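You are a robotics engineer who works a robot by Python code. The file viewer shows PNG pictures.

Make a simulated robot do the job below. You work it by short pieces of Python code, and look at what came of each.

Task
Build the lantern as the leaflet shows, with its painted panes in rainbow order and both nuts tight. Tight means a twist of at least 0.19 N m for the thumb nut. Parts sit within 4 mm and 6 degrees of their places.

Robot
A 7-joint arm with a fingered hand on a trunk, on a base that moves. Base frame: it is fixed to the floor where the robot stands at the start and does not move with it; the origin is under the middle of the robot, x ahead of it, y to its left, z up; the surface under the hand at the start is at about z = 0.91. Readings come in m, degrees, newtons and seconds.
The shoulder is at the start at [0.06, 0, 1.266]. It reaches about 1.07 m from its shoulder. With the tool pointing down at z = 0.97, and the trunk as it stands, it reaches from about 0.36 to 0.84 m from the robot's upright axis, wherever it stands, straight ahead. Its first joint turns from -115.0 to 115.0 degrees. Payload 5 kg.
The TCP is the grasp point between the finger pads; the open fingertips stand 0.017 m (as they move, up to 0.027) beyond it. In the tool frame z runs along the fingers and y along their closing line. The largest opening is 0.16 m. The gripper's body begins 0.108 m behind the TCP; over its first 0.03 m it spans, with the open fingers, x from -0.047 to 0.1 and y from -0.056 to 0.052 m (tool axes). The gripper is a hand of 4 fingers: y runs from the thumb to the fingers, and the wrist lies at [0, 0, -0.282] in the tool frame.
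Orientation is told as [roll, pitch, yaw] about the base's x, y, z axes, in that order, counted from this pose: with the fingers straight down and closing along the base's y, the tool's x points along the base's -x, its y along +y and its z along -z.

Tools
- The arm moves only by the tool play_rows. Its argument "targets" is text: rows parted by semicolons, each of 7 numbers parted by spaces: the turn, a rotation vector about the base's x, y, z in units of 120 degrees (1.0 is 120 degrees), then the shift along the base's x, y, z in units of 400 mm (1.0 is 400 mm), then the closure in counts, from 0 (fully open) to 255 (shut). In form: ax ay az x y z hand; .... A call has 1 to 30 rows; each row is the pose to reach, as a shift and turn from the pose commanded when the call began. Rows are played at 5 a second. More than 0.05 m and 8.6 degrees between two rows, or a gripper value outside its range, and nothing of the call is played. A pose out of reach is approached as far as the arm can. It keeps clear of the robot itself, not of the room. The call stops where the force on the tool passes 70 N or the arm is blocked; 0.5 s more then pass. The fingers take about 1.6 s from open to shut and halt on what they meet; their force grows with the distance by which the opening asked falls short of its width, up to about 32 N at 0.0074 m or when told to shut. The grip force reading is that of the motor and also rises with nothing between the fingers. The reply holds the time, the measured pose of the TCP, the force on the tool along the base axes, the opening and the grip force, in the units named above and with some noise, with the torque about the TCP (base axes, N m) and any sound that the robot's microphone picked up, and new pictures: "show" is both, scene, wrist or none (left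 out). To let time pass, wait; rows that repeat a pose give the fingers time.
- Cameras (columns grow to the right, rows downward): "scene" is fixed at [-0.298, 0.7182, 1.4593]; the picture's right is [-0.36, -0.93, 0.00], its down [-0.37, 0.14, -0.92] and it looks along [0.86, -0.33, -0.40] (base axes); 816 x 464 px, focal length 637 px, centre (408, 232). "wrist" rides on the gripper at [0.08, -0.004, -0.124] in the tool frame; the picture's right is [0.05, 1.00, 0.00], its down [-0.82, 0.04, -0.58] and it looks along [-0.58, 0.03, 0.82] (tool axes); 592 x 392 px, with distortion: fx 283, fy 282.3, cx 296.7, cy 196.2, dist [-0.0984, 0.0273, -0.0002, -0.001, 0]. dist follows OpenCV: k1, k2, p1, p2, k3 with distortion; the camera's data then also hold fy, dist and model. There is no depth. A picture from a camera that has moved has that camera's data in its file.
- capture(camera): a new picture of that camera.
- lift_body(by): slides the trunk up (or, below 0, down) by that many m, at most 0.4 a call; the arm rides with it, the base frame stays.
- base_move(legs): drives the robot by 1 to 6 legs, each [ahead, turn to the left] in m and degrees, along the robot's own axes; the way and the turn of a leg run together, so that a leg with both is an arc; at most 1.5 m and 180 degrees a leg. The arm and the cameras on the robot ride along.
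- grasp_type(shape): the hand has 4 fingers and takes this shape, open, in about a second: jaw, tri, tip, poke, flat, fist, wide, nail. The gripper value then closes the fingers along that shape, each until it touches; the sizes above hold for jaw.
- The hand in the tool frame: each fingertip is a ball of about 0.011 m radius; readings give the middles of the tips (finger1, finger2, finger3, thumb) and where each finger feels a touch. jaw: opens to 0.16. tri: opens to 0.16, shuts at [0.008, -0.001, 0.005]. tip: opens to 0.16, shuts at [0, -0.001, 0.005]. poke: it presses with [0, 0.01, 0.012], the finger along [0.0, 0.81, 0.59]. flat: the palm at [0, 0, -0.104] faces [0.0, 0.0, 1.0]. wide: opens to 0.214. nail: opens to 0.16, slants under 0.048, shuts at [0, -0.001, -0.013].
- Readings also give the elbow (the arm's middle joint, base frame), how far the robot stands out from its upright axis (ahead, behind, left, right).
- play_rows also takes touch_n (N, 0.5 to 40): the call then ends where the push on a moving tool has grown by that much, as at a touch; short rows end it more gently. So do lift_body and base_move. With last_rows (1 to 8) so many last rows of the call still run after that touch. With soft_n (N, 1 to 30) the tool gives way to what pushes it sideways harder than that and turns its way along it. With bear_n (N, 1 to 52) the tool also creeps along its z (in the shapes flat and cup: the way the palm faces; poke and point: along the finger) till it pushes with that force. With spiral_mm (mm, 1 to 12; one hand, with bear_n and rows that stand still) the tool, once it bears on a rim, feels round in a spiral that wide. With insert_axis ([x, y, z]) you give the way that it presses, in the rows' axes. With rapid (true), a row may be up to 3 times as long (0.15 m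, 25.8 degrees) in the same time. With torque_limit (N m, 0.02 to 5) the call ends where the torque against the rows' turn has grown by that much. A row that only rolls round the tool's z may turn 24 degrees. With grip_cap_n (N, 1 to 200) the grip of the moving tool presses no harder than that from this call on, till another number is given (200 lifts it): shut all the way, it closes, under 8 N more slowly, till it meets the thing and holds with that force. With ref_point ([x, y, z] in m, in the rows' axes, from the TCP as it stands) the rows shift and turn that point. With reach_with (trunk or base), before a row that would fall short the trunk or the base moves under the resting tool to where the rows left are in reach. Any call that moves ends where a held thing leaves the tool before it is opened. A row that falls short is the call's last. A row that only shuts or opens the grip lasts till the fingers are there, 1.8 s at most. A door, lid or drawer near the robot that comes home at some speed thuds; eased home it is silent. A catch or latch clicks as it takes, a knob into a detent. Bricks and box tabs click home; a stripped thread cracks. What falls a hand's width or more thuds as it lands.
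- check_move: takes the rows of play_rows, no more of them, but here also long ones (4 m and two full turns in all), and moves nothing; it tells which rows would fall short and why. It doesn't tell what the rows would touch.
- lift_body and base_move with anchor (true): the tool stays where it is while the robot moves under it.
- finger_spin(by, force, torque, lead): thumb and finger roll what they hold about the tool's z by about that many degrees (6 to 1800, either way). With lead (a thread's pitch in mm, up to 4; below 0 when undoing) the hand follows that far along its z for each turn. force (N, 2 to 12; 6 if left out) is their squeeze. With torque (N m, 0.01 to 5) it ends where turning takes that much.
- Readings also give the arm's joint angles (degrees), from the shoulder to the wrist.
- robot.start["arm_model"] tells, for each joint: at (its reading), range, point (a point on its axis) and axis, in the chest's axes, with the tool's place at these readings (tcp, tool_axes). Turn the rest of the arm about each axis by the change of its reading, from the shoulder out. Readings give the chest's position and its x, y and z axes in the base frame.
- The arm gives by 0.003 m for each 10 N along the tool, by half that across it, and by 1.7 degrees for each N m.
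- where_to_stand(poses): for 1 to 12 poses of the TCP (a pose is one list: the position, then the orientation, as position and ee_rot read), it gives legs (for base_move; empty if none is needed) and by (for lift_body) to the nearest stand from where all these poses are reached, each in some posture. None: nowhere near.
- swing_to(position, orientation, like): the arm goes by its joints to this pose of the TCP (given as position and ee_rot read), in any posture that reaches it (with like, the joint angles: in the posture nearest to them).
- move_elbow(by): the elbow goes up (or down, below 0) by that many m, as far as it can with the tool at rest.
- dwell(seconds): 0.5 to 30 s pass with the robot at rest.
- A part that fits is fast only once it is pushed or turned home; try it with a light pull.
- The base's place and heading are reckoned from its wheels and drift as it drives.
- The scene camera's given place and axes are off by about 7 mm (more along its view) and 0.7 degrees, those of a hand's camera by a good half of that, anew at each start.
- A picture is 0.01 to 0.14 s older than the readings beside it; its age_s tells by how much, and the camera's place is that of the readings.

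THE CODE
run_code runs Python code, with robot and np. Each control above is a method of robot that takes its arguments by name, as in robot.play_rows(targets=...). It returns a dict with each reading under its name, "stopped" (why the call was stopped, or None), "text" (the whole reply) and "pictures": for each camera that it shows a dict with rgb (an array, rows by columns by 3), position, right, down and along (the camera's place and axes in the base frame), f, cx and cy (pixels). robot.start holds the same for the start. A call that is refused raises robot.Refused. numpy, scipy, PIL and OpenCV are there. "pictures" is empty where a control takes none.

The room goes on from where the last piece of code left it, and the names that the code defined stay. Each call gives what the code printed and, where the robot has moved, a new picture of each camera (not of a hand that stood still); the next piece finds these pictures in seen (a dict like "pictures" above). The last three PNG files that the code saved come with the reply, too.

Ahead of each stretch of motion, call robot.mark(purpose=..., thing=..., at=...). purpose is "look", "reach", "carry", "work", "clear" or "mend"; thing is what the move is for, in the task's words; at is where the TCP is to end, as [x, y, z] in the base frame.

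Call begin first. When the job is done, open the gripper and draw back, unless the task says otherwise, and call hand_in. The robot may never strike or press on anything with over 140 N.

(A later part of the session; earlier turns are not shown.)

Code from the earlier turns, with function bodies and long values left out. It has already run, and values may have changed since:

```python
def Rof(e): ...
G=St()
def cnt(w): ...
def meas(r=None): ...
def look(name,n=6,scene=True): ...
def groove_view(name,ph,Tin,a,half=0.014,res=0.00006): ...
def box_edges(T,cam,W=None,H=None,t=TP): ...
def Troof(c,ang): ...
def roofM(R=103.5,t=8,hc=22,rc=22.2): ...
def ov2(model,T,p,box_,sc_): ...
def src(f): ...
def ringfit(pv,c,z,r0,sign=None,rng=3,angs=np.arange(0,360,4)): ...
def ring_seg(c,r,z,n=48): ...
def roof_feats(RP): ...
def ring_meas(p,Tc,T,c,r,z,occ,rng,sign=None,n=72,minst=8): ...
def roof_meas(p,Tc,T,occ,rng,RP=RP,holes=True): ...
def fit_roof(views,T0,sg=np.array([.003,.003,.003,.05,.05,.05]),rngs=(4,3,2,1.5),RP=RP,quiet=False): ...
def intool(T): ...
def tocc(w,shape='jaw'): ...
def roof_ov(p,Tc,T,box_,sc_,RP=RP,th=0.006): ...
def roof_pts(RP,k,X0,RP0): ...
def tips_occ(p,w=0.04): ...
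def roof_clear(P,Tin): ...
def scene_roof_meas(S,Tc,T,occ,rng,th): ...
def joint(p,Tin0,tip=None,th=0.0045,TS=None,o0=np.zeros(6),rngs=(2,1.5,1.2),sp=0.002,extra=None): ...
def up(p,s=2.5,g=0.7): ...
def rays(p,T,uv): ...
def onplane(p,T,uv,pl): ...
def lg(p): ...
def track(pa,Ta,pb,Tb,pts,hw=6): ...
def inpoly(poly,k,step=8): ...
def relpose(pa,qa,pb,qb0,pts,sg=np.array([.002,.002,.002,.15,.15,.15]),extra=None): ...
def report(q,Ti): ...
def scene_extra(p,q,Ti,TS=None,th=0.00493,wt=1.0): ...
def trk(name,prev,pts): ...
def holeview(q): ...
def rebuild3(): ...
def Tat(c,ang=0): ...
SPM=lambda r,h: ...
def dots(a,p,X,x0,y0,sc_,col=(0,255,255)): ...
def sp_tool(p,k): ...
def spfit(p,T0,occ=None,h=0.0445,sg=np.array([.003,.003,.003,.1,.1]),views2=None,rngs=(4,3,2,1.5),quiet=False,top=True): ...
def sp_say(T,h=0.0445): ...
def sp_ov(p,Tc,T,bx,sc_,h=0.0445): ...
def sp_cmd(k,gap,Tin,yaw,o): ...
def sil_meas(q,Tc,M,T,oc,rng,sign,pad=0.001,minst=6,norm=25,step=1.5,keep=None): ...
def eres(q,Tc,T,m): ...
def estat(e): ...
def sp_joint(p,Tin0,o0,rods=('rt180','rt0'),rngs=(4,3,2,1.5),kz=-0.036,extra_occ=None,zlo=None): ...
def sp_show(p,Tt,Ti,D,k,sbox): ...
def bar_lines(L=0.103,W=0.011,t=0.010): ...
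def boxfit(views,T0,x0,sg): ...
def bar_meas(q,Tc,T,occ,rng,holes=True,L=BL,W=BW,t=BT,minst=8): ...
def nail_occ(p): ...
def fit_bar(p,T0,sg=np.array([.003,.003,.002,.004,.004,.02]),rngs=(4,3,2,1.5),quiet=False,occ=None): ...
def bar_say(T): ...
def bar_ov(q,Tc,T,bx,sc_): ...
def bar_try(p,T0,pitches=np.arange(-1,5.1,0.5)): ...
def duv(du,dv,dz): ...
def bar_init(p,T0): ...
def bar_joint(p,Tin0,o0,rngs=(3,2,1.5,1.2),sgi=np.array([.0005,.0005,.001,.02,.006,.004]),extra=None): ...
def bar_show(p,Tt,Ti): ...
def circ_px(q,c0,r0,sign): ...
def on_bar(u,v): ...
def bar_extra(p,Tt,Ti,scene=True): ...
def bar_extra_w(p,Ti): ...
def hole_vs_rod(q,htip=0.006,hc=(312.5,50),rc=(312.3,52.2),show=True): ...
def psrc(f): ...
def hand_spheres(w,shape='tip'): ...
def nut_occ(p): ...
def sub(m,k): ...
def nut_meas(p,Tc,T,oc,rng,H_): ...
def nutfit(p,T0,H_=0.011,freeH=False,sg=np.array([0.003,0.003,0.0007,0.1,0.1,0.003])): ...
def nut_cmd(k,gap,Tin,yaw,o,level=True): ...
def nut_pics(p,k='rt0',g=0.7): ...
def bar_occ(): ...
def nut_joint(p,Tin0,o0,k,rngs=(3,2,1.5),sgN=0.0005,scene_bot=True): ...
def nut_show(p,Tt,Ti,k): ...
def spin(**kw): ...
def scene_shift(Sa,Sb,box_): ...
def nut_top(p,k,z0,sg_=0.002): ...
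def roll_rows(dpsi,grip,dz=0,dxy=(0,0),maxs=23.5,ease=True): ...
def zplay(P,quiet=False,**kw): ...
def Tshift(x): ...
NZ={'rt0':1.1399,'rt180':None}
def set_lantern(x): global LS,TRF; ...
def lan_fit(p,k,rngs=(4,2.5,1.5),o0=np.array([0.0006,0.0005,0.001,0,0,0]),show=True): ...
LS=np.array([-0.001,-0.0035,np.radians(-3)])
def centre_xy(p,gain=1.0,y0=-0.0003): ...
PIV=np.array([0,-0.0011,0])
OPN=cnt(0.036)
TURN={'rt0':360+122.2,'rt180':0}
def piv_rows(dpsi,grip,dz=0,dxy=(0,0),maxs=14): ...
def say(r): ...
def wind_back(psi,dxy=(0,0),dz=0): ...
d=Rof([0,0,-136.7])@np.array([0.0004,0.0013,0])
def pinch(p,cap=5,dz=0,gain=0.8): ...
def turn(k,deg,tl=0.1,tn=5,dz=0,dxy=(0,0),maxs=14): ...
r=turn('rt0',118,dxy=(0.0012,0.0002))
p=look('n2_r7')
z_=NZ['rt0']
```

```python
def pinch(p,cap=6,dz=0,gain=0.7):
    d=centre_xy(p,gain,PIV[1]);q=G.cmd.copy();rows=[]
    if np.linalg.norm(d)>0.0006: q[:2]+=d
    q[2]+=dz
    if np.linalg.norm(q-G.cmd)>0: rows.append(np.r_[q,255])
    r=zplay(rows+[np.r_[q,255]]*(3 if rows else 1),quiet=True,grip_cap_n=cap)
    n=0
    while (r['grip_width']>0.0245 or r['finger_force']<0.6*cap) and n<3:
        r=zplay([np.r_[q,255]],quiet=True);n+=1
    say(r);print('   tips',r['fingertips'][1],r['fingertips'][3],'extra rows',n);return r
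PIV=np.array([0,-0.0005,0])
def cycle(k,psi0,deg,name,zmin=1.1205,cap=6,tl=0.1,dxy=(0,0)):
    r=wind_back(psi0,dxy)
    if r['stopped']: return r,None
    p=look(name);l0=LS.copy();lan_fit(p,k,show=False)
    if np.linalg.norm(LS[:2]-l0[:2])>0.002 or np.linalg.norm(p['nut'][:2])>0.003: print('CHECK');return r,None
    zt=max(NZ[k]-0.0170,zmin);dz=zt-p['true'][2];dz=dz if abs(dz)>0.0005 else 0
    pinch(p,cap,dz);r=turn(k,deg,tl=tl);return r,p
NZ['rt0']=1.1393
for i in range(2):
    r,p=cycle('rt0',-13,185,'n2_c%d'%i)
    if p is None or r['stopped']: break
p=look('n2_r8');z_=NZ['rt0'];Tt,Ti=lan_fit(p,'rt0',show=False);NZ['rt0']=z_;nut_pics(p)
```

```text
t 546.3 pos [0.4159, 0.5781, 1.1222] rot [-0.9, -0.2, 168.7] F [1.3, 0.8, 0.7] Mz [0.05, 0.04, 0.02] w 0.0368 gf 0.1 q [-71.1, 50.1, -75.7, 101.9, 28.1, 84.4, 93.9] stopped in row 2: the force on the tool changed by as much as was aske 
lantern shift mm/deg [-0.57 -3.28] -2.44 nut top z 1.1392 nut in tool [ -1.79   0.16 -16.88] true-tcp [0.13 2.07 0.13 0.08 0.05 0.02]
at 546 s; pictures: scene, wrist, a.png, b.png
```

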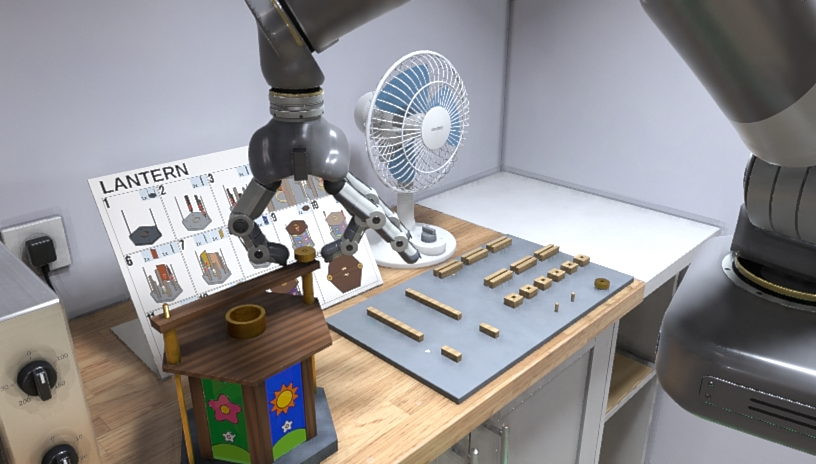

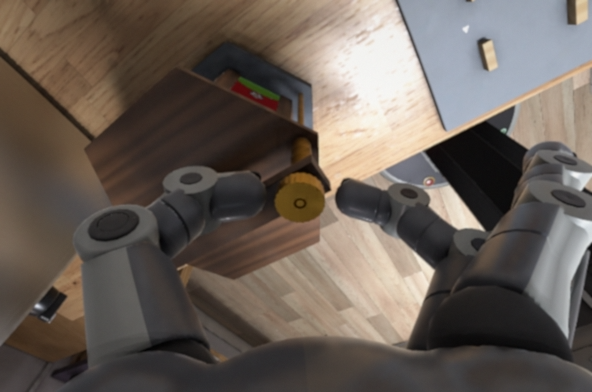

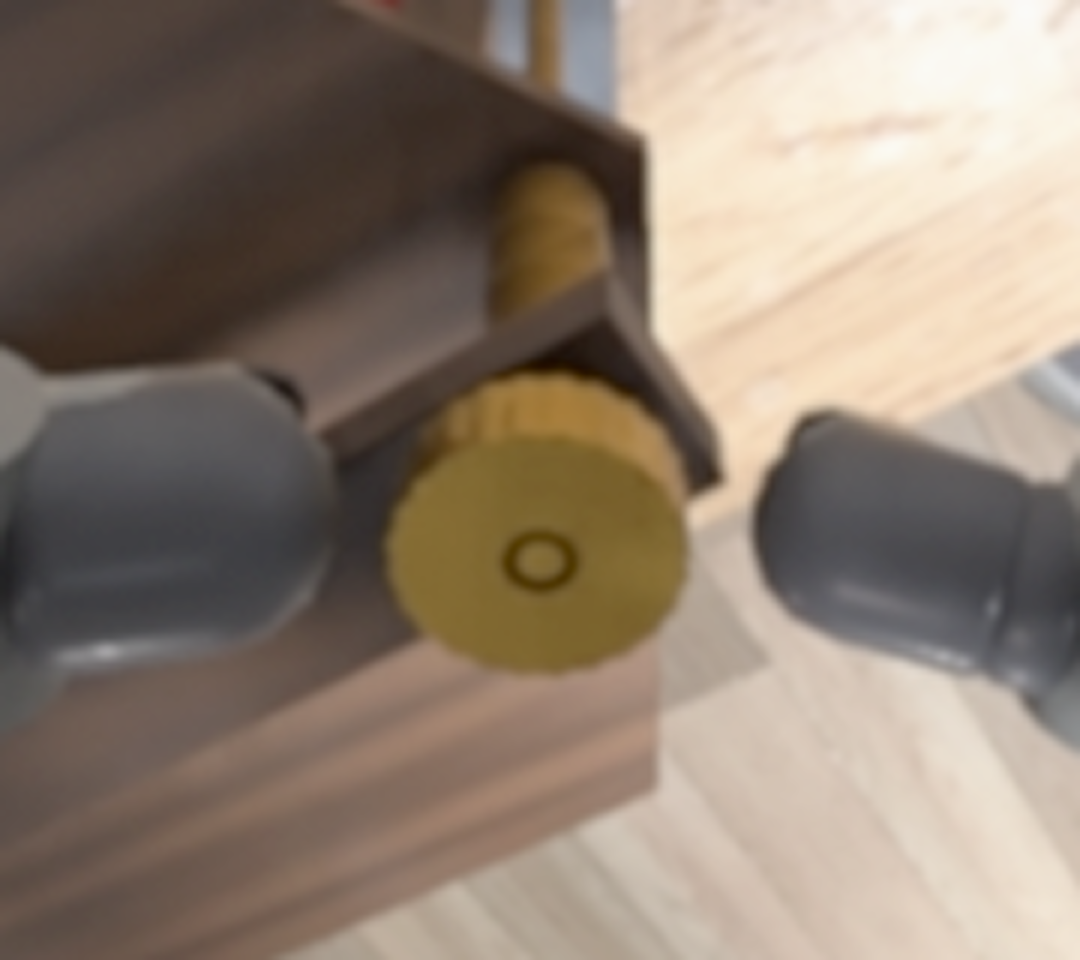

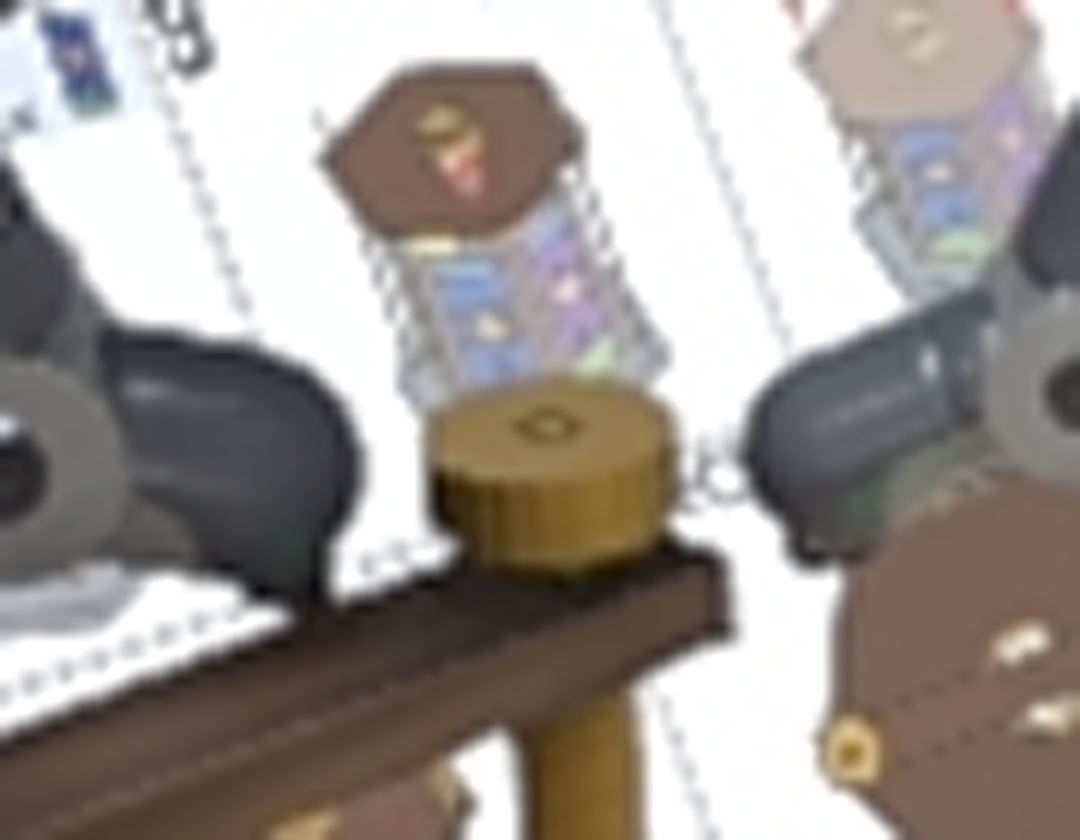

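```python
for Q,kw,r in G.log[-3:]: print(kw,r['time'],r['force'],r['torque'],r['grip_width'],r['fingertips'],r.get('touch'))
```

```text
{'touch_n': 5, 'torque_limit': 0.1} 543.9 [-0.9, 2.6, 1.8] [0.01, -0.01, 0.03] 0.0221 [[0.0305, 0.1003, 0.0019], [-0.0003, 0.0203, -0.0136], [-0.0293, 0.0998, 0.0016], [0.0001, -0.022, -0.0139]] [None, [-0.0012, 0.0127, -0.0132], None, [0.0004, -0.0125, -0.0107]]
{} 545.4 [-0.3, 0.1, 2.0] [0.02, -0.01, -0.01] 0.0378 [[0.03, 0.124, -0.0138], [0.0005, 0.0294, -0.0118], [-0.0299, 0.1242, -0.0132], [0.0004, -0.032, -0.0141]] [None, None, None, [-0.007, -0.0249, -0.0019]]
{'touch_n': 2.5} 546.3 [1.3, 0.8, 0.7] [0.05, 0.04, 0.02] 0.0368 [[0.0294, 0.1237, -0.0149], [0.0005, 0.0294, -0.0118], [-0.0302, 0.1246, -0.0151], [0.0007, -0.0314, -0.0133]] [None, None, None, [-0.0074, -0.0221, -0.001]]
at 546 s; pictures: none, as the robot has not moved
```

```python
r=zplay([np.r_[G.cmd[:2],G.cmd[2]+0.002,G.cmd[3:],OPN]],quiet=True);say(r);print(r.get('touch'))
d=Rof([0,0,-191.3])@np.array([-0.0012,0.0004,0])
r=zplay(piv_rows(-13-G.cmd[5],OPN,0,d[:2]),quiet=True,touch_n=3);say(r);print(r.get('touch'))
p=look('n2_r9');Tt,Ti=lan_fit(p,'rt0',show=False);nut_pics(p)
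```

```text
t 547.1 pos [0.4148, 0.579, 1.1228] rot [-0.8, 0.0, 168.9] F [-0.7, -0.1, 0.6] Mz [-0.02, -0.01, 0.0] w 0.0357 gf 0.1 q [-71.0, 50.0, -75.7, 101.7, 27.8, 84.7, 93.9]  
None
  t 550.4 pos [0.4143, 0.5774, 1.1224] rot [-0.9, -0.4, -13.0] F [-0.1, 0.0, 0.7] Mz [-0.01, 0.01, 0.02] w 0.036 gf 0.0 q [-44.5, 27.7, -30.9, 100.6, -2.4, 66.7, -51.2]  
None
lantern shift mm/deg [-0.46 -3.33] -2.39 nut top z 1.1392 nut in tool [  0.59   1.87 -15.69] true-tcp [ 0.34  0.46  1.13 -0.07 -0.04  0.01]
at 550 s; pictures: scene, wrist, a.png, b.png
```

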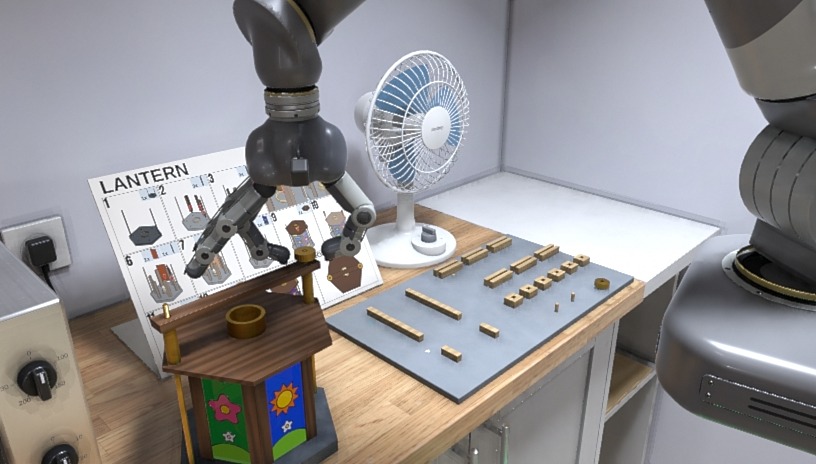

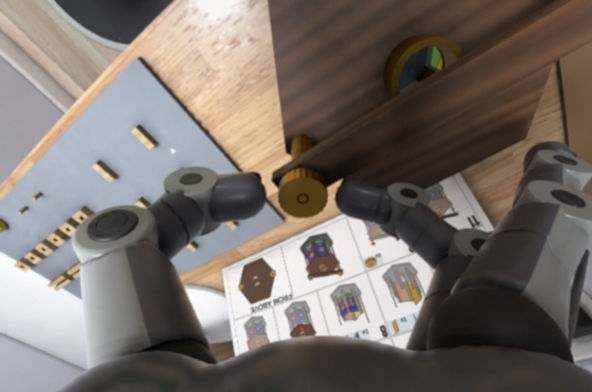

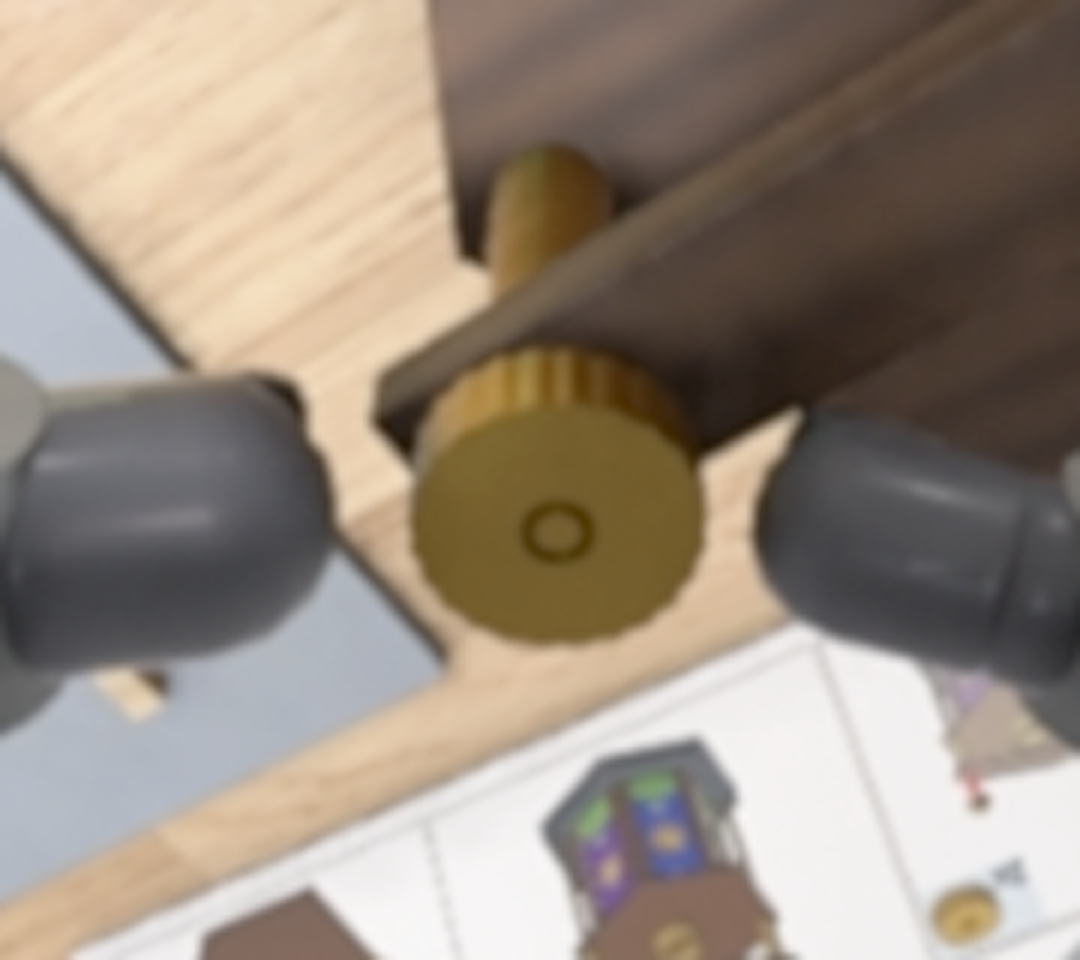

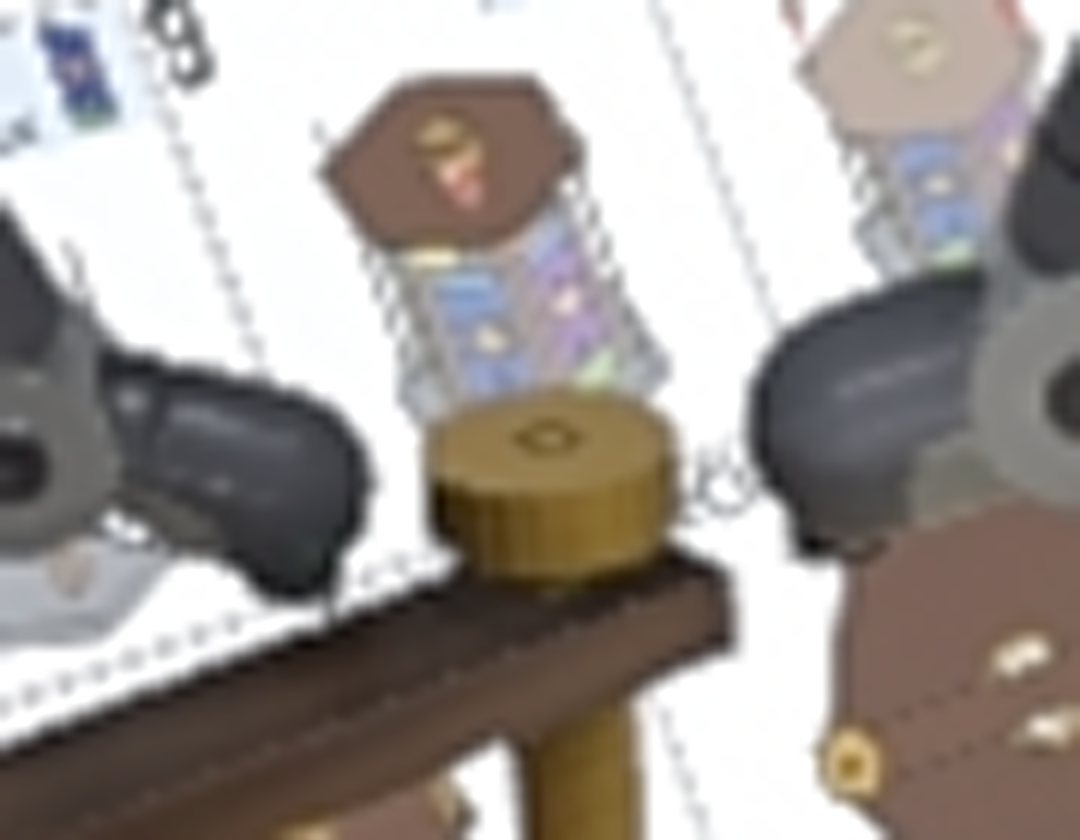

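```python
r=pinch(p,cap=6,gain=0.7)
r=turn('rt0',180,tl=0.1);print(r['fingertips'],r.get('touch'))
p=look('n2_r10');z_=NZ['rt0'];Tt,Ti=lan_fit(p,'rt0',show=False);NZ['rt0']=z_;nut_pics(p)
```

```text
t 551.7 pos [0.4128, 0.5815, 1.1226] rot [-0.9, -0.4, -13.0] F [-0.1, -0.1, 0.2] Mz [0.03, 0.0, 0.04] w 0.021 gf 6.1 q [-44.5, 28.0, -30.8, 100.3, -2.3, 66.7, -51.1]  
   tips [0.0002, 0.0196, -0.0115] [0.0, -0.0258, -0.0143] extra rows 0
  t 554.9 pos [0.4138, 0.5786, 1.1233] rot [-0.9, 0.0, -172.3] F [0.2, -4.6, 0.9] Mz [0.05, -0.03, -0.03] w 0.0192 gf 5.8 q [-69.1, 45.3, -70.4, 101.8, 24.6, 80.1, 80.0] stopped in row 14: the force on the tool changed by as much as was ask 
  turned 159, total 821
[[0.0303, 0.0947, 0.0047], [-0.0004, 0.0202, -0.0114], [-0.0305, 0.0942, 0.0055], [0.0, -0.0228, -0.0141]] [None, [-0.0003, 0.0122, -0.0107], None, [0.0002, -0.0119, -0.0145]]
lantern shift mm/deg [-0.56 -3.34] -2.51 nut top z 1.1388 nut in tool [ -0.54   0.3  -14.77] true-tcp [ 0.81  2.    0.74  0.04 -0.04 -0.02]
at 555 s; pictures: scene, wrist, a.png, b.png
```

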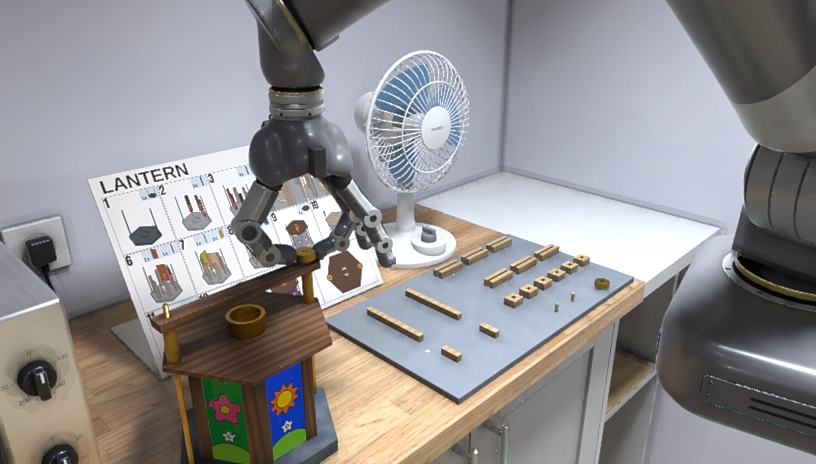

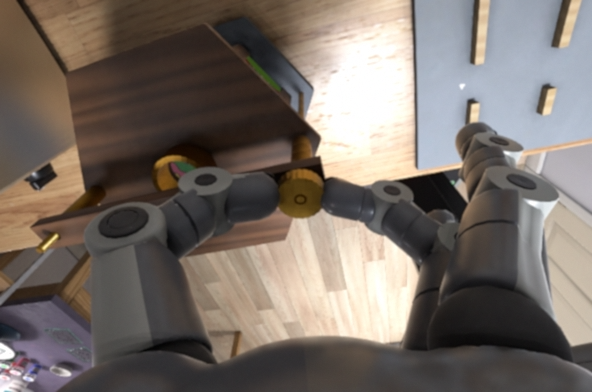

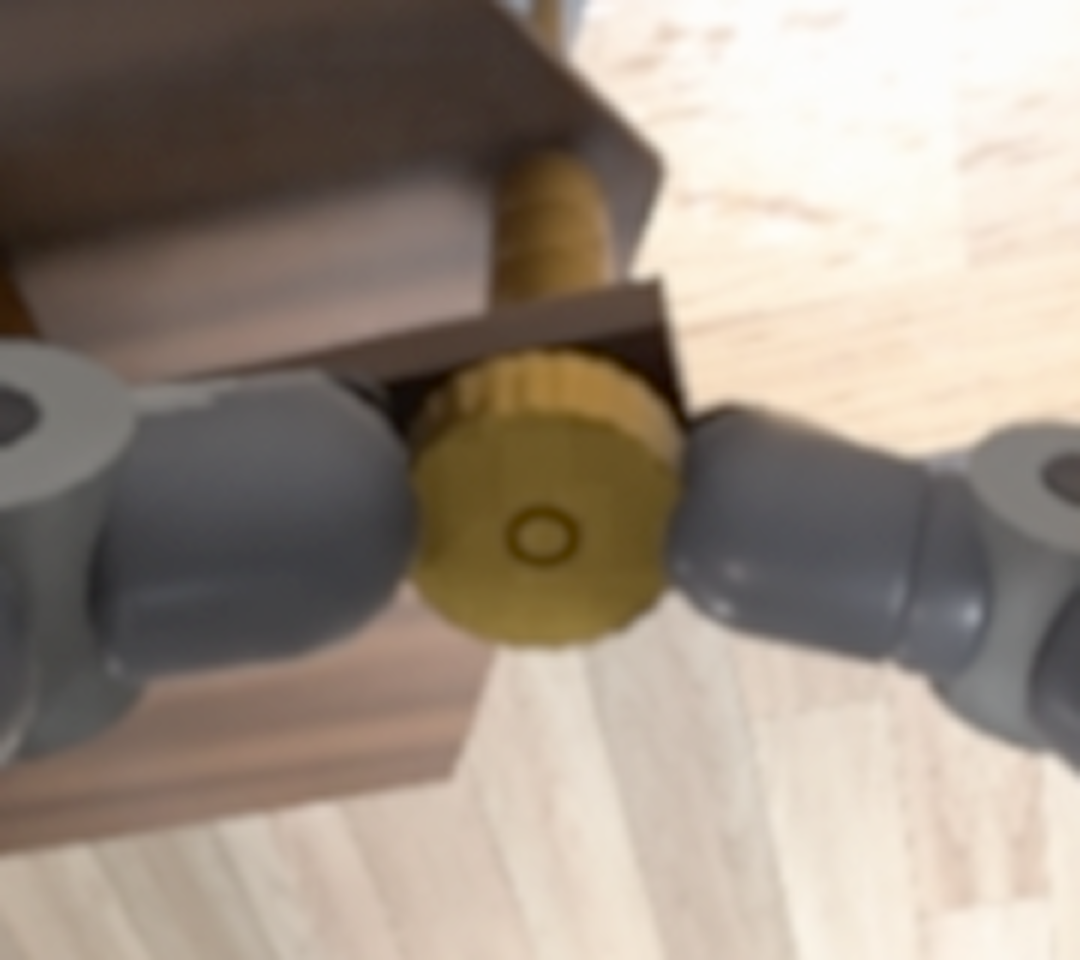

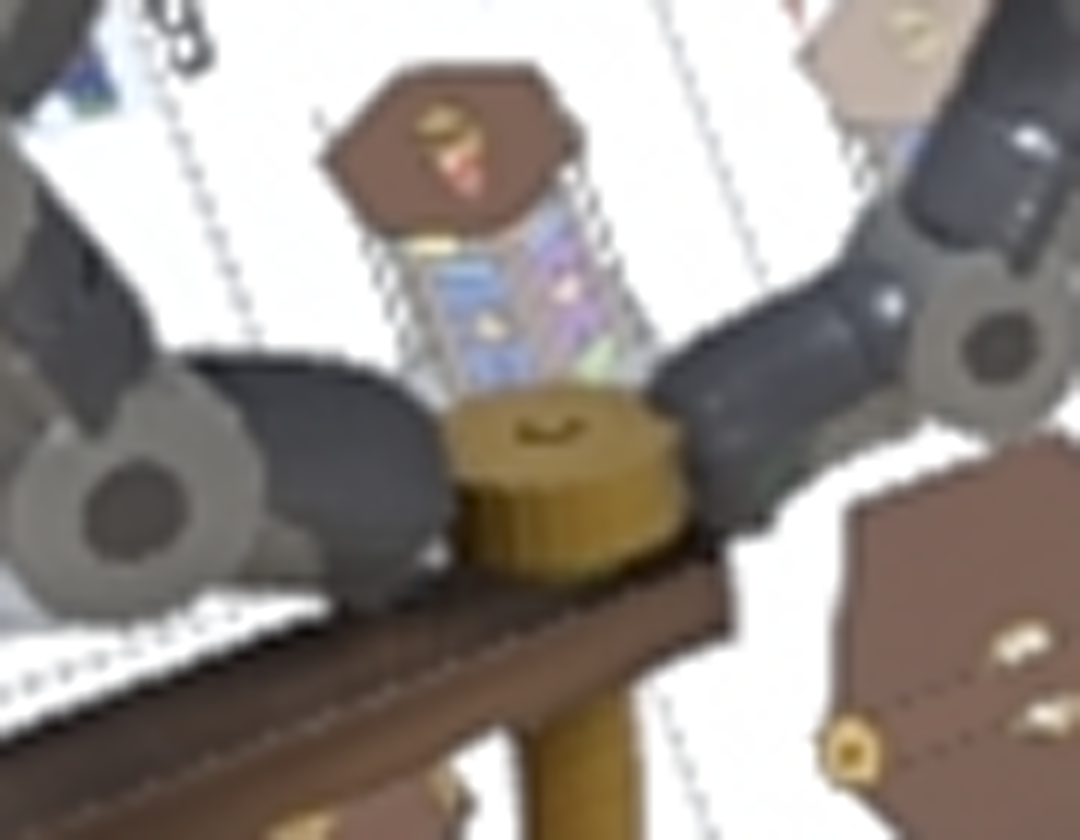

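```python
def set_piv(p):
    global PIV
    PIV=np.r_[p['nut'][:2],0]
def wind_back(psi,p,dz=0,want=(0,-0.001)):
    """open, then turn back so that the nut (measured in p) ends at 'want' in the tool"""
    global PIV
    set_piv(p);d=Rof([0,0,psi])@np.r_[PIV[:2]-np.array(want),0]
    P=piv_rows(psi-G.cmd[5],OPN,dz,d[:2])
    r=zplay([np.r_[G.cmd,OPN]],quiet=True)
    r=zplay(P,quiet=True,touch_n=3);say(r);return r
def fit(name,k,keepz=False,show=False):
    p=look(name);z_=NZ[k];lan_fit(p,k,show=show)
    if keepz: NZ[k]=z_
    return p
r=wind_back(-13,p,dz=-0.0006)
p=fit('n2_r11','rt0');PIV=np.array([0,-0.001,0])
if not r['stopped'] and np.linalg.norm(p['nut'][:2])<0.0035:
    r=pinch(p,cap=6,gain=0.7);p=fit('n2_r12','rt0');set_piv(p)
    r=turn('rt0',180,tl=0.1);print(r['fingertips'],r.get('touch'),r['stopped'])
    p=fit('n2_r13','rt0',True)
nut_pics(p)
```

```text
t 560.5 pos [0.4148, 0.5797, 1.121] rot [-0.7, 0.0, -12.4] F [-1.1, 0.1, -0.1] Mz [-0.04, -0.02, 0.01] w 0.0363 gf 0.1 q [-43.1, 27.8, -29.4, 100.4, -2.6, 66.2, -51.3]  
lantern shift mm/deg [-0.45 -3.36] -2.31 nut top z 1.1386 nut in tool [  1.32  -0.54 -16.5 ] true-tcp [ 1.12  0.45  1.11 -0.05 -0.06 -0.02]
  t 567.5 pos [0.4146, 0.5808, 1.1225] rot [-0.6, -0.2, -12.9] F [4.0, 3.4, -0.6] Mz [0.01, 0.01, -0.08] w 0.0306 gf 6.0 q [-43.3, 27.8, -29.5, 100.4, -2.5, 66.1, -50.8]  
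   tips [-0.0004, 0.0271, -0.0104] [0.0002, -0.0275, -0.0146] extra rows 3
lantern shift mm/deg [-0.48 -3.29] -2.39 nut top z 1.1387 nut in tool [  1.21  -1.77 -16.42] true-tcp [ 1.42  0.6  -0.21 -0.06 -0.05 -0.02]
  t 575.0 pos [0.4111, 0.5774, 1.1235] rot [-0.8, 0.0, 166.8] F [3.6, 1.8, 0.4] Mz [-0.06, 0.03, 0.04] w 0.0213 gf 6.1 q [-71.6, 49.0, -75.2, 102.4, 27.4, 83.4, 97.1]  
  turned 180, total 1002
[[0.0297, 0.0941, 0.004], [-0.0002, 0.0186, -0.0127], [-0.0302, 0.0937, 0.0048], [0.0003, -0.0252, -0.0134]] [None, [-0.0012, 0.0107, -0.0119], None, [0.0009, -0.0139, -0.0137]] None
lantern shift mm/deg [-0.61 -3.32] -2.56 nut top z 1.1384 nut in tool [  1.25  -1.21 -14.6 ] true-tcp [ 1.49  1.89  0.32  0.08 -0.01 -0.01]
at 575 s; pictures: scene, wrist, a.png, b.png
```

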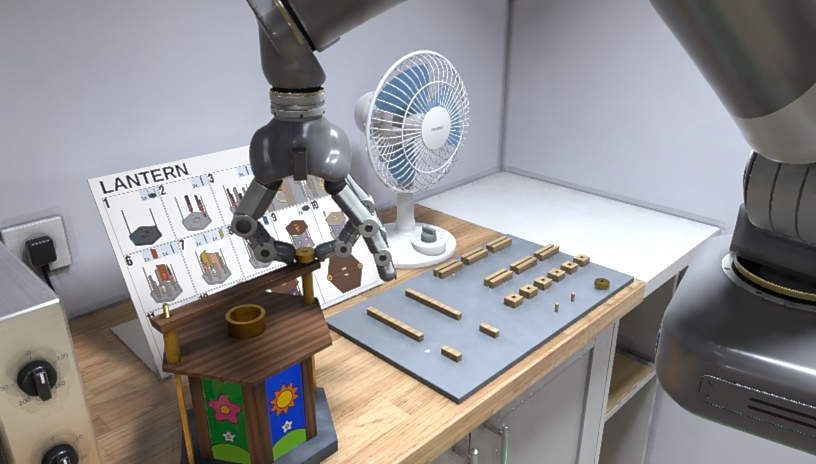

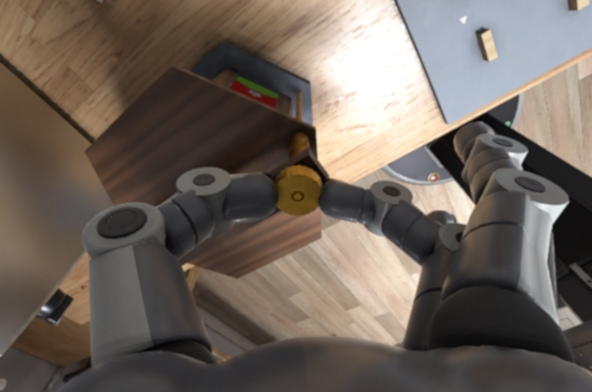

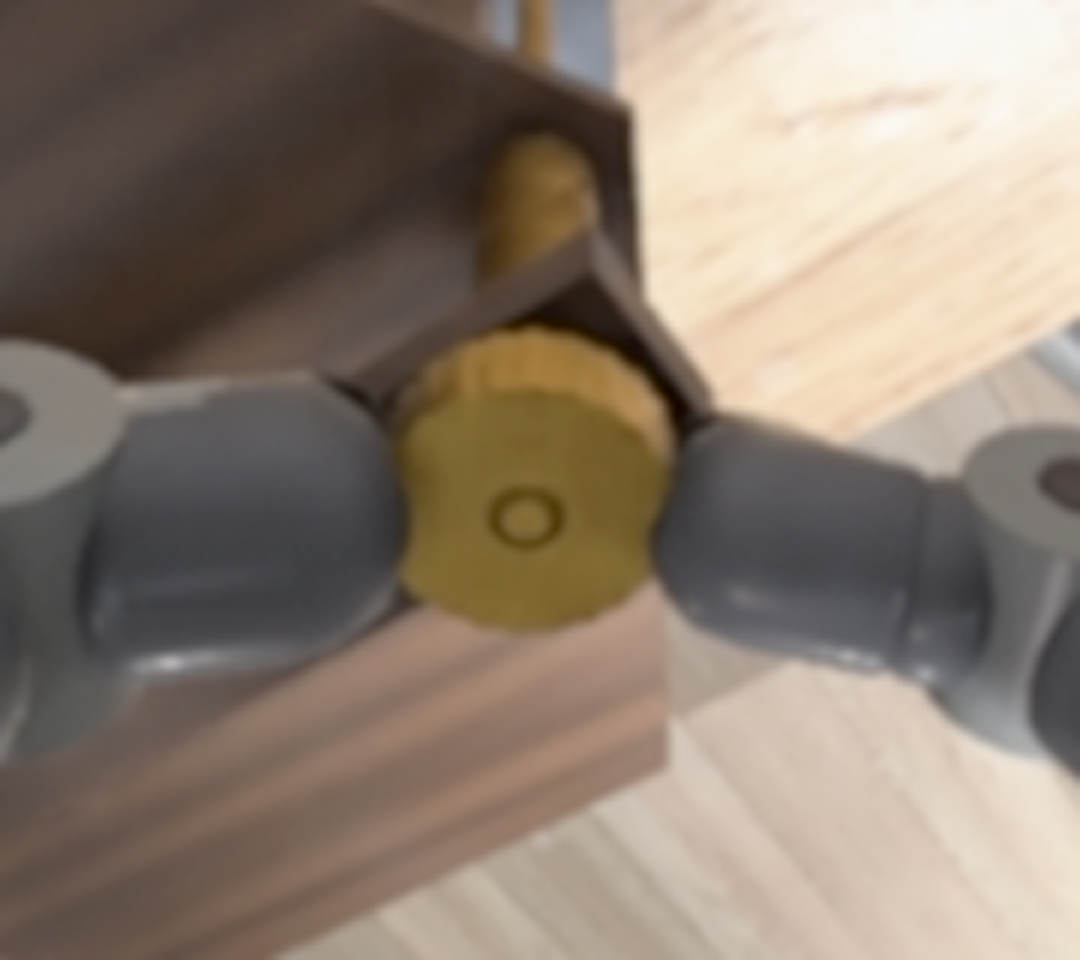

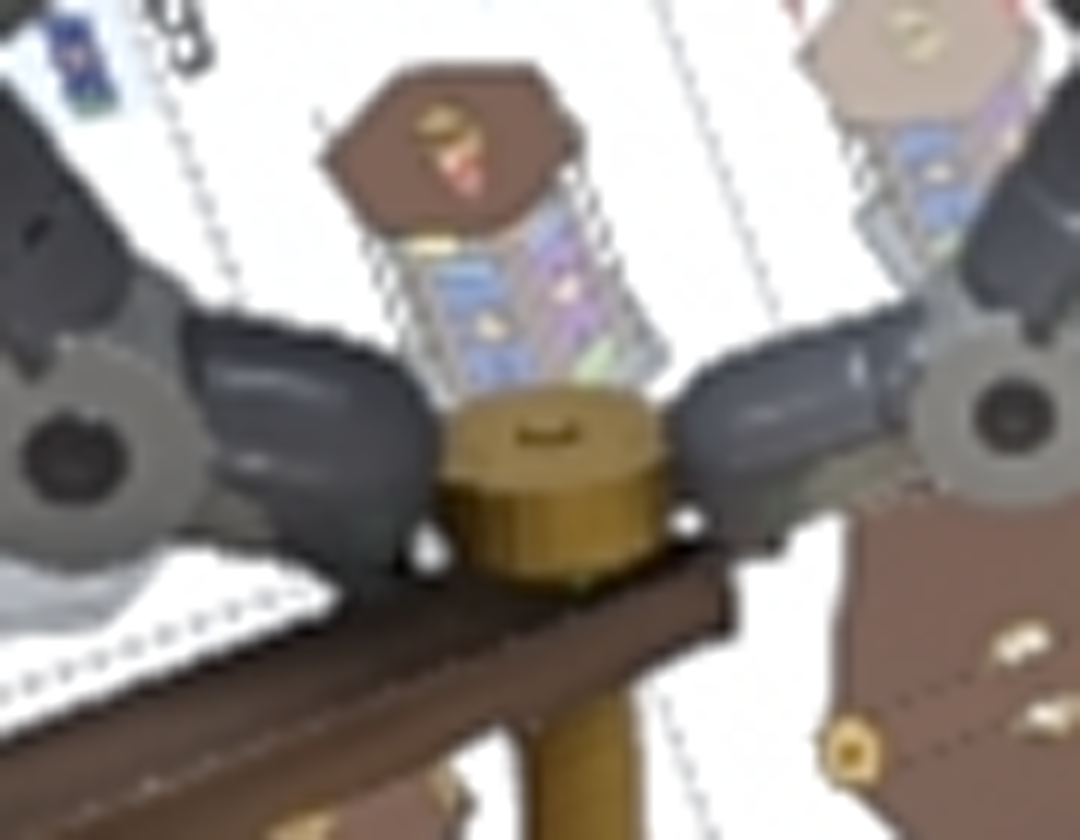

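```python
r=wind_back(-32,p,dz=0)
p=fit('n2_r14','rt0');PIV=np.array([0,-0.001,0])
if not r['stopped'] and np.linalg.norm(p['nut'][:2])<0.0035:
    r=pinch(p,cap=6,gain=0.7);print(r.get('touch'));p=fit('n2_r15','rt0',True);set_piv(p)
    if r['grip_width']<0.025:
        r=turn('rt0',170,tl=0.1);print(r['fingertips'],r.get('touch'),r['stopped'])
        p=fit('n2_r16','rt0',True)
nut_pics(p)
```

```text
t 579.6 pos [0.4134, 0.5802, 1.1227] rot [-1.0, -0.2, -31.6] F [0.0, 0.5, -0.1] Mz [0.01, 0.0, 0.03] w 0.0359 gf 0.2 q [-45.7, 28.3, -32.6, 100.2, -1.2, 67.5, -34.0]  
lantern shift mm/deg [-0.54 -3.32] -2.39 nut top z 1.1384 nut in tool [ -0.69   0.67 -14.62] true-tcp [-0.04 -0.56  1.08  0.04 -0.18 -0.05]
  t 580.9 pos [0.4133, 0.5808, 1.1227] rot [-1.0, -0.2, -31.9] F [0.4, 1.4, 0.4] Mz [0.01, 0.01, 0.0] w 0.0222 gf 6.2 q [-45.7, 28.5, -32.6, 100.1, -1.1, 67.5, -33.8]  
   tips [-0.0002, 0.02, -0.0124] [-0.0001, -0.0252, -0.0143] extra rows 0
[None, [-0.0002, 0.0117, -0.0115], None, [-0.0015, -0.014, -0.0148]]
lantern shift mm/deg [-0.54 -3.32] -2.49 nut top z 1.1385 nut in tool [ -0.63  -0.43 -15.56] true-tcp [ 0.53 -0.35  0.26 -0.06 -0.17 -0.  ]
  t 584.1 pos [0.4139, 0.5775, 1.1217] rot [-0.9, 0.0, 157.9] F [-1.5, -2.3, 0.0] Mz [0.02, -0.03, 0.06] w 0.0189 gf 6.2 q [-71.8, 51.0, -76.8, 102.1, 28.7, 85.1, 104.1]  
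  turned 170, total 1172
[[0.03, 0.0943, 0.0044], [0.0005, 0.0188, -0.0114], [-0.0305, 0.0952, 0.0055], [-0.0002, -0.0235, -0.0143]] [None, [-0.0003, 0.0111, -0.0101], None, [0.0004, -0.0131, -0.0136]] None
lantern shift mm/deg [-0.58 -3.35] -2.41 nut top z 1.1380 nut in tool [ -0.71  -0.6  -14.54] true-tcp [ 0.89  1.95  1.7   0.01  0.   -0.02]
at 584 s; pictures: scene, wrist, a.png, b.png
```

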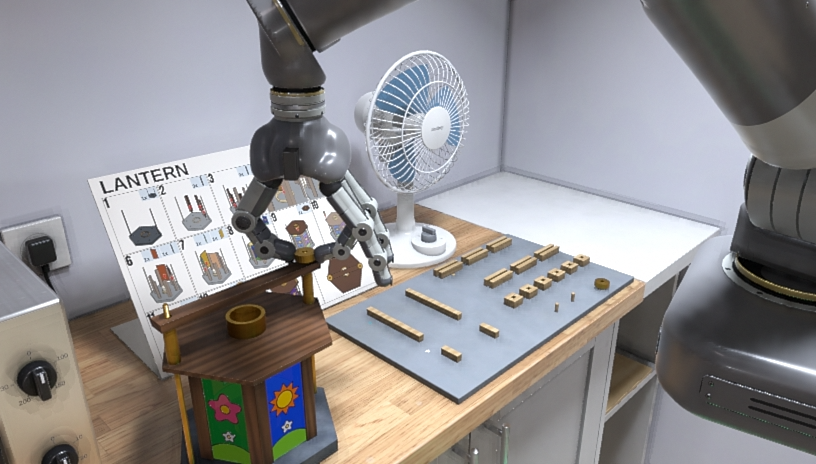

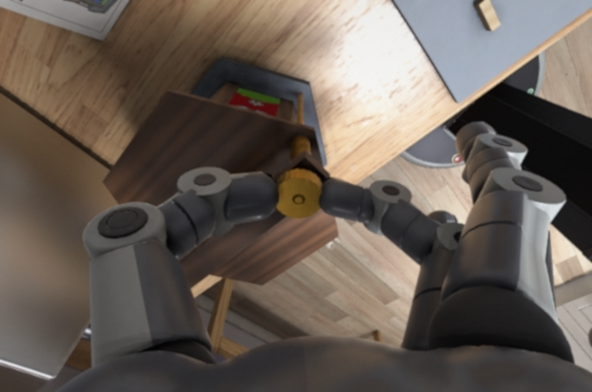

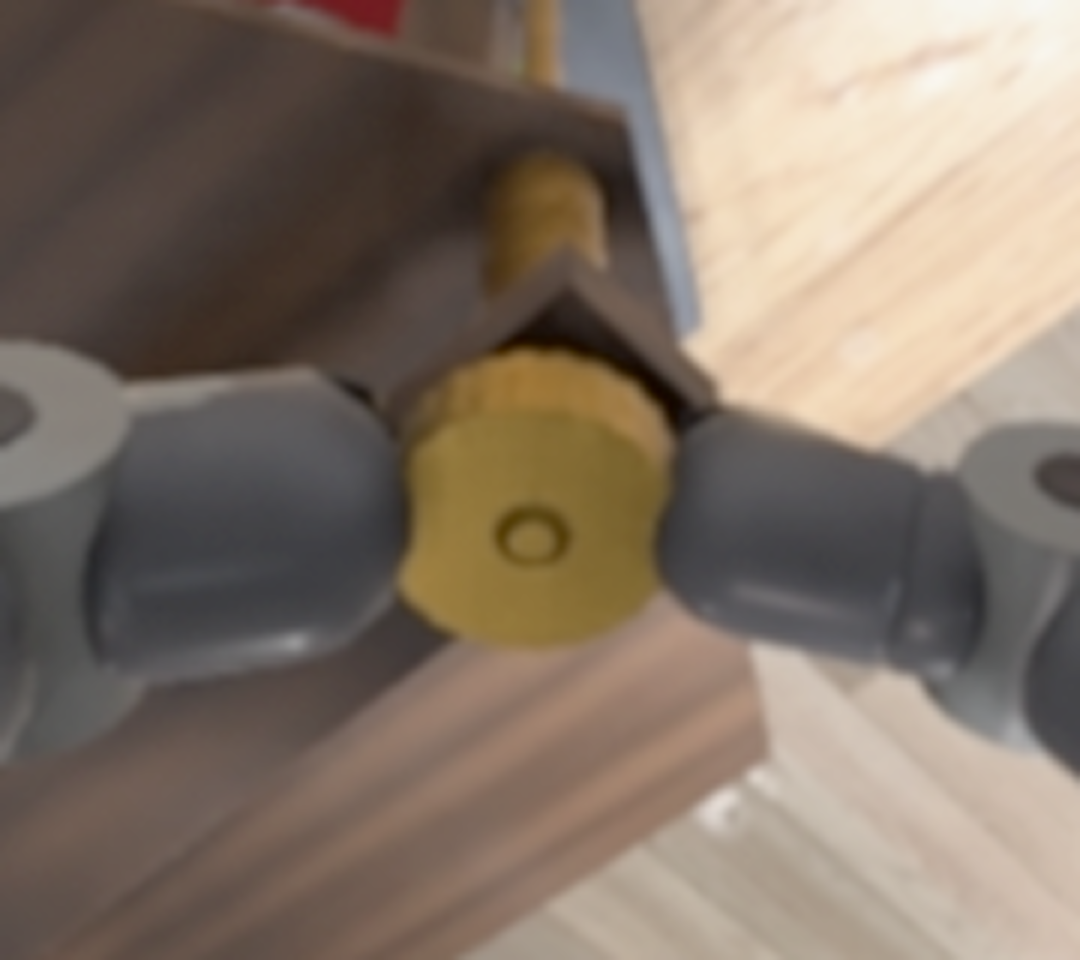

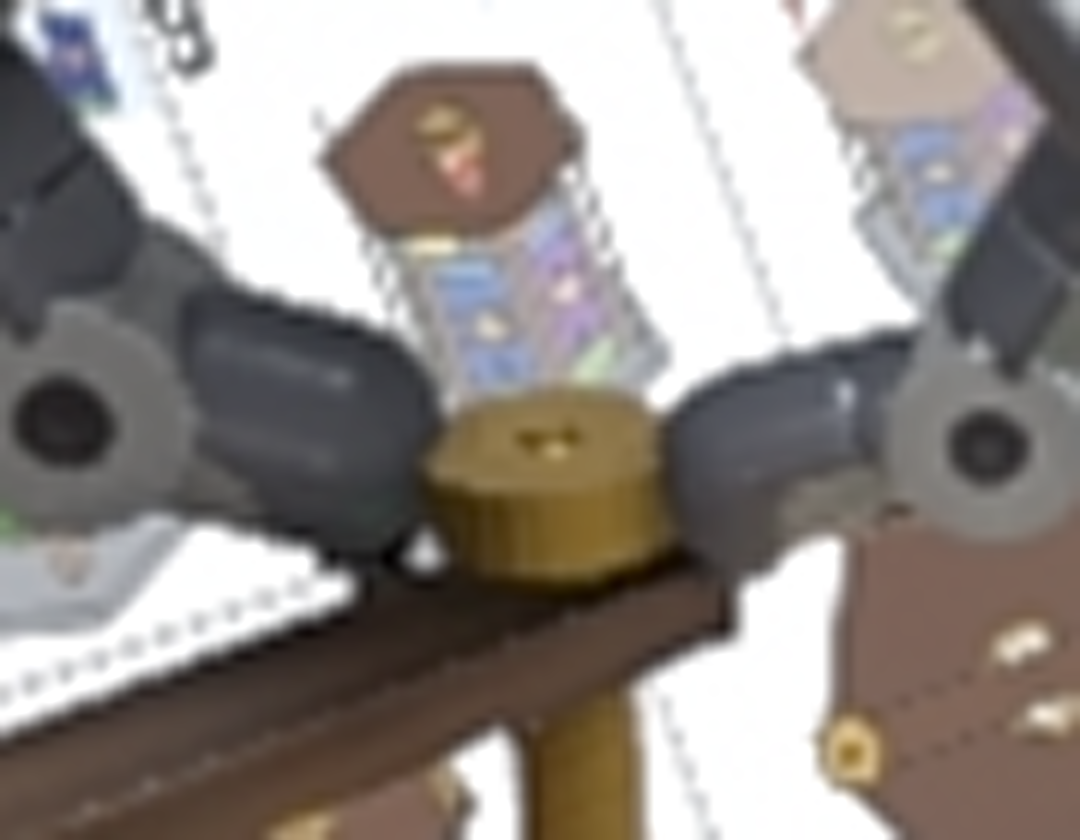

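```python
def torq(n=3):
    T=[]
    for i in range(n):
        r=robot.dwell(seconds=0.5);T.append(r['torque'])
    G.last=r;print('torques',T,'mean Mz %.3f'%np.mean(T,0)[2],'F',r.get('mean force'),'gf',r['finger_force'],'w',r['grip_width']);return np.mean(T,0)[2]
torq(2)
Mz=np.array([r['torque'][2] for Q,kw,r in G.log[-200:] if r['grip_width']>0.03 and not r.get('touch')]);print(len(Mz),Mz.mean(),Mz.std())
```

```text
torques [[0.02, -0.05, 0.02], [0.05, -0.06, 0.04]] mean Mz 0.030 F [-1.18, -2.57, 0.28] gf 5.8 w 0.0189
38 0.00368421052631579 0.02120340745103546
at 585 s; pictures: scene, wrist
```

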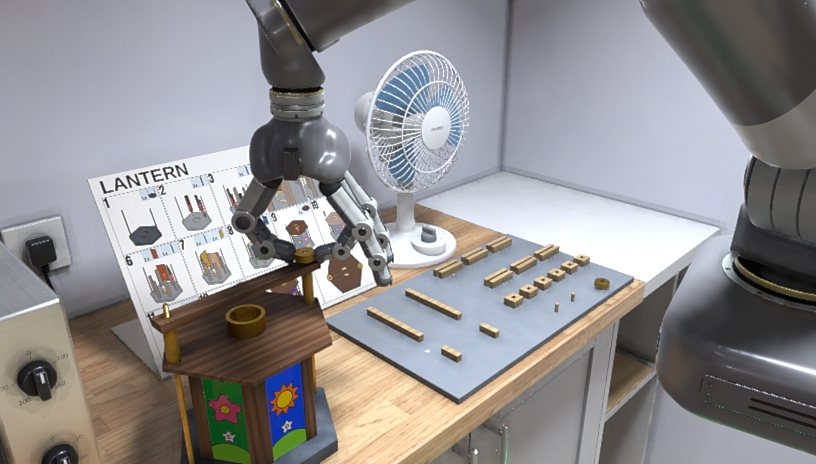

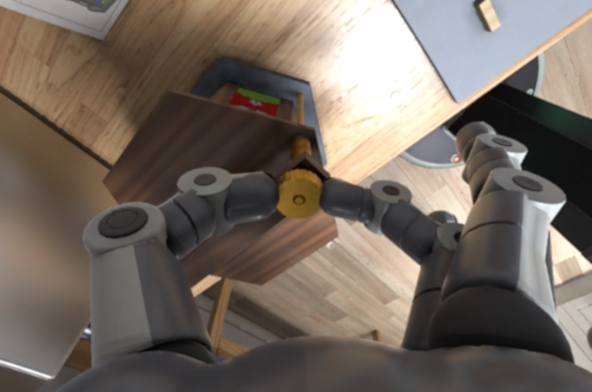

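```python
def stroke(k,psi0,deg,tag,p,dz=0,cap=6,tl=0.1,maxs=14):
    global PIV
    r=wind_back(psi0,p,dz=dz)
    p=fit(tag+'a',k);PIV=np.array([0,-0.001,0])
    if r['stopped'] or np.linalg.norm(p['nut'][:2])>0.0035: print('CHECK');return r,p
    r=pinch(p,cap=cap,gain=0.7);print(r.get('touch'));p=fit(tag+'b',k,True);set_piv(p)
    if r['grip_width']>0.025: print('CHECK');return r,p
    r=turn(k,deg,tl=tl,maxs=maxs);print(r['fingertips'],r.get('touch'),r['stopped'])
    return r,fit(tag+'c',k,True)
r,p=stroke('rt0',-32,170,'n2_t1',p,dz=-0.0003);nut_pics(p)
```

```text
t 589.9 pos [0.4142, 0.5812, 1.1215] rot [-1.0, 0.0, -31.6] F [-0.4, -0.8, -0.9] Mz [0.02, -0.01, 0.02] w 0.0361 gf 0.2 q [-45.8, 28.8, -33.1, 99.8, -0.5, 67.7, -34.5]  
lantern shift mm/deg [-0.57 -3.33] -2.44 nut top z 1.1380 nut in tool [ -0.18  -2.17 -15.05] true-tcp [ 0.94  0.57  1.43  0.06 -0.17 -0.05]
  t 592.8 pos [0.4139, 0.5811, 1.1233] rot [-0.9, 0.0, -31.8] F [0.0, 0.3, 0.6] Mz [0.02, 0.0, 0.04] w 0.0198 gf 2.8 q [-45.9, 28.7, -33.1, 100.0, -0.5, 67.6, -34.3]  
   tips [-0.0002, 0.0186, -0.0117] [0.0005, -0.0258, -0.0136] extra rows 3
[None, [-0.001, 0.0092, -0.0118], None, [0.0017, -0.014, -0.0141]]
lantern shift mm/deg [-0.56 -3.29] -2.39 nut top z 1.1381 nut in tool [ -0.31  -1.36 -14.58] true-tcp [ 0.79  0.13  0.2  -0.03 -0.18 -0.04]
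  t 596.1 pos [0.414, 0.5771, 1.1219] rot [-1.0, -0.2, 158.0] F [-0.4, 1.6, 0.1] Mz [-0.03, 0.05, 0.03] w 0.0185 gf 3.0 q [-72.0, 50.8, -77.0, 102.4, 28.7, 85.2, 103.8]  
  turned 170, total 1342
[[0.0298, 0.0962, 0.0037], [-0.0001, 0.0192, -0.0107], [-0.0302, 0.0946, 0.0034], [0.0005, -0.0258, -0.0136]] [None, [-0.0007, 0.0103, -0.0109], None, [0.0004, -0.0142, -0.0133]] None
lantern shift mm/deg [-0.58 -3.32] -2.34 nut top z 1.1374 nut in tool [ -0.56  -1.71 -14.19] true-tcp [ 0.29  1.49  1.3   0.05 -0.02 -0.02]
at 596 s; pictures: scene, wrist, a.png, b.png
```

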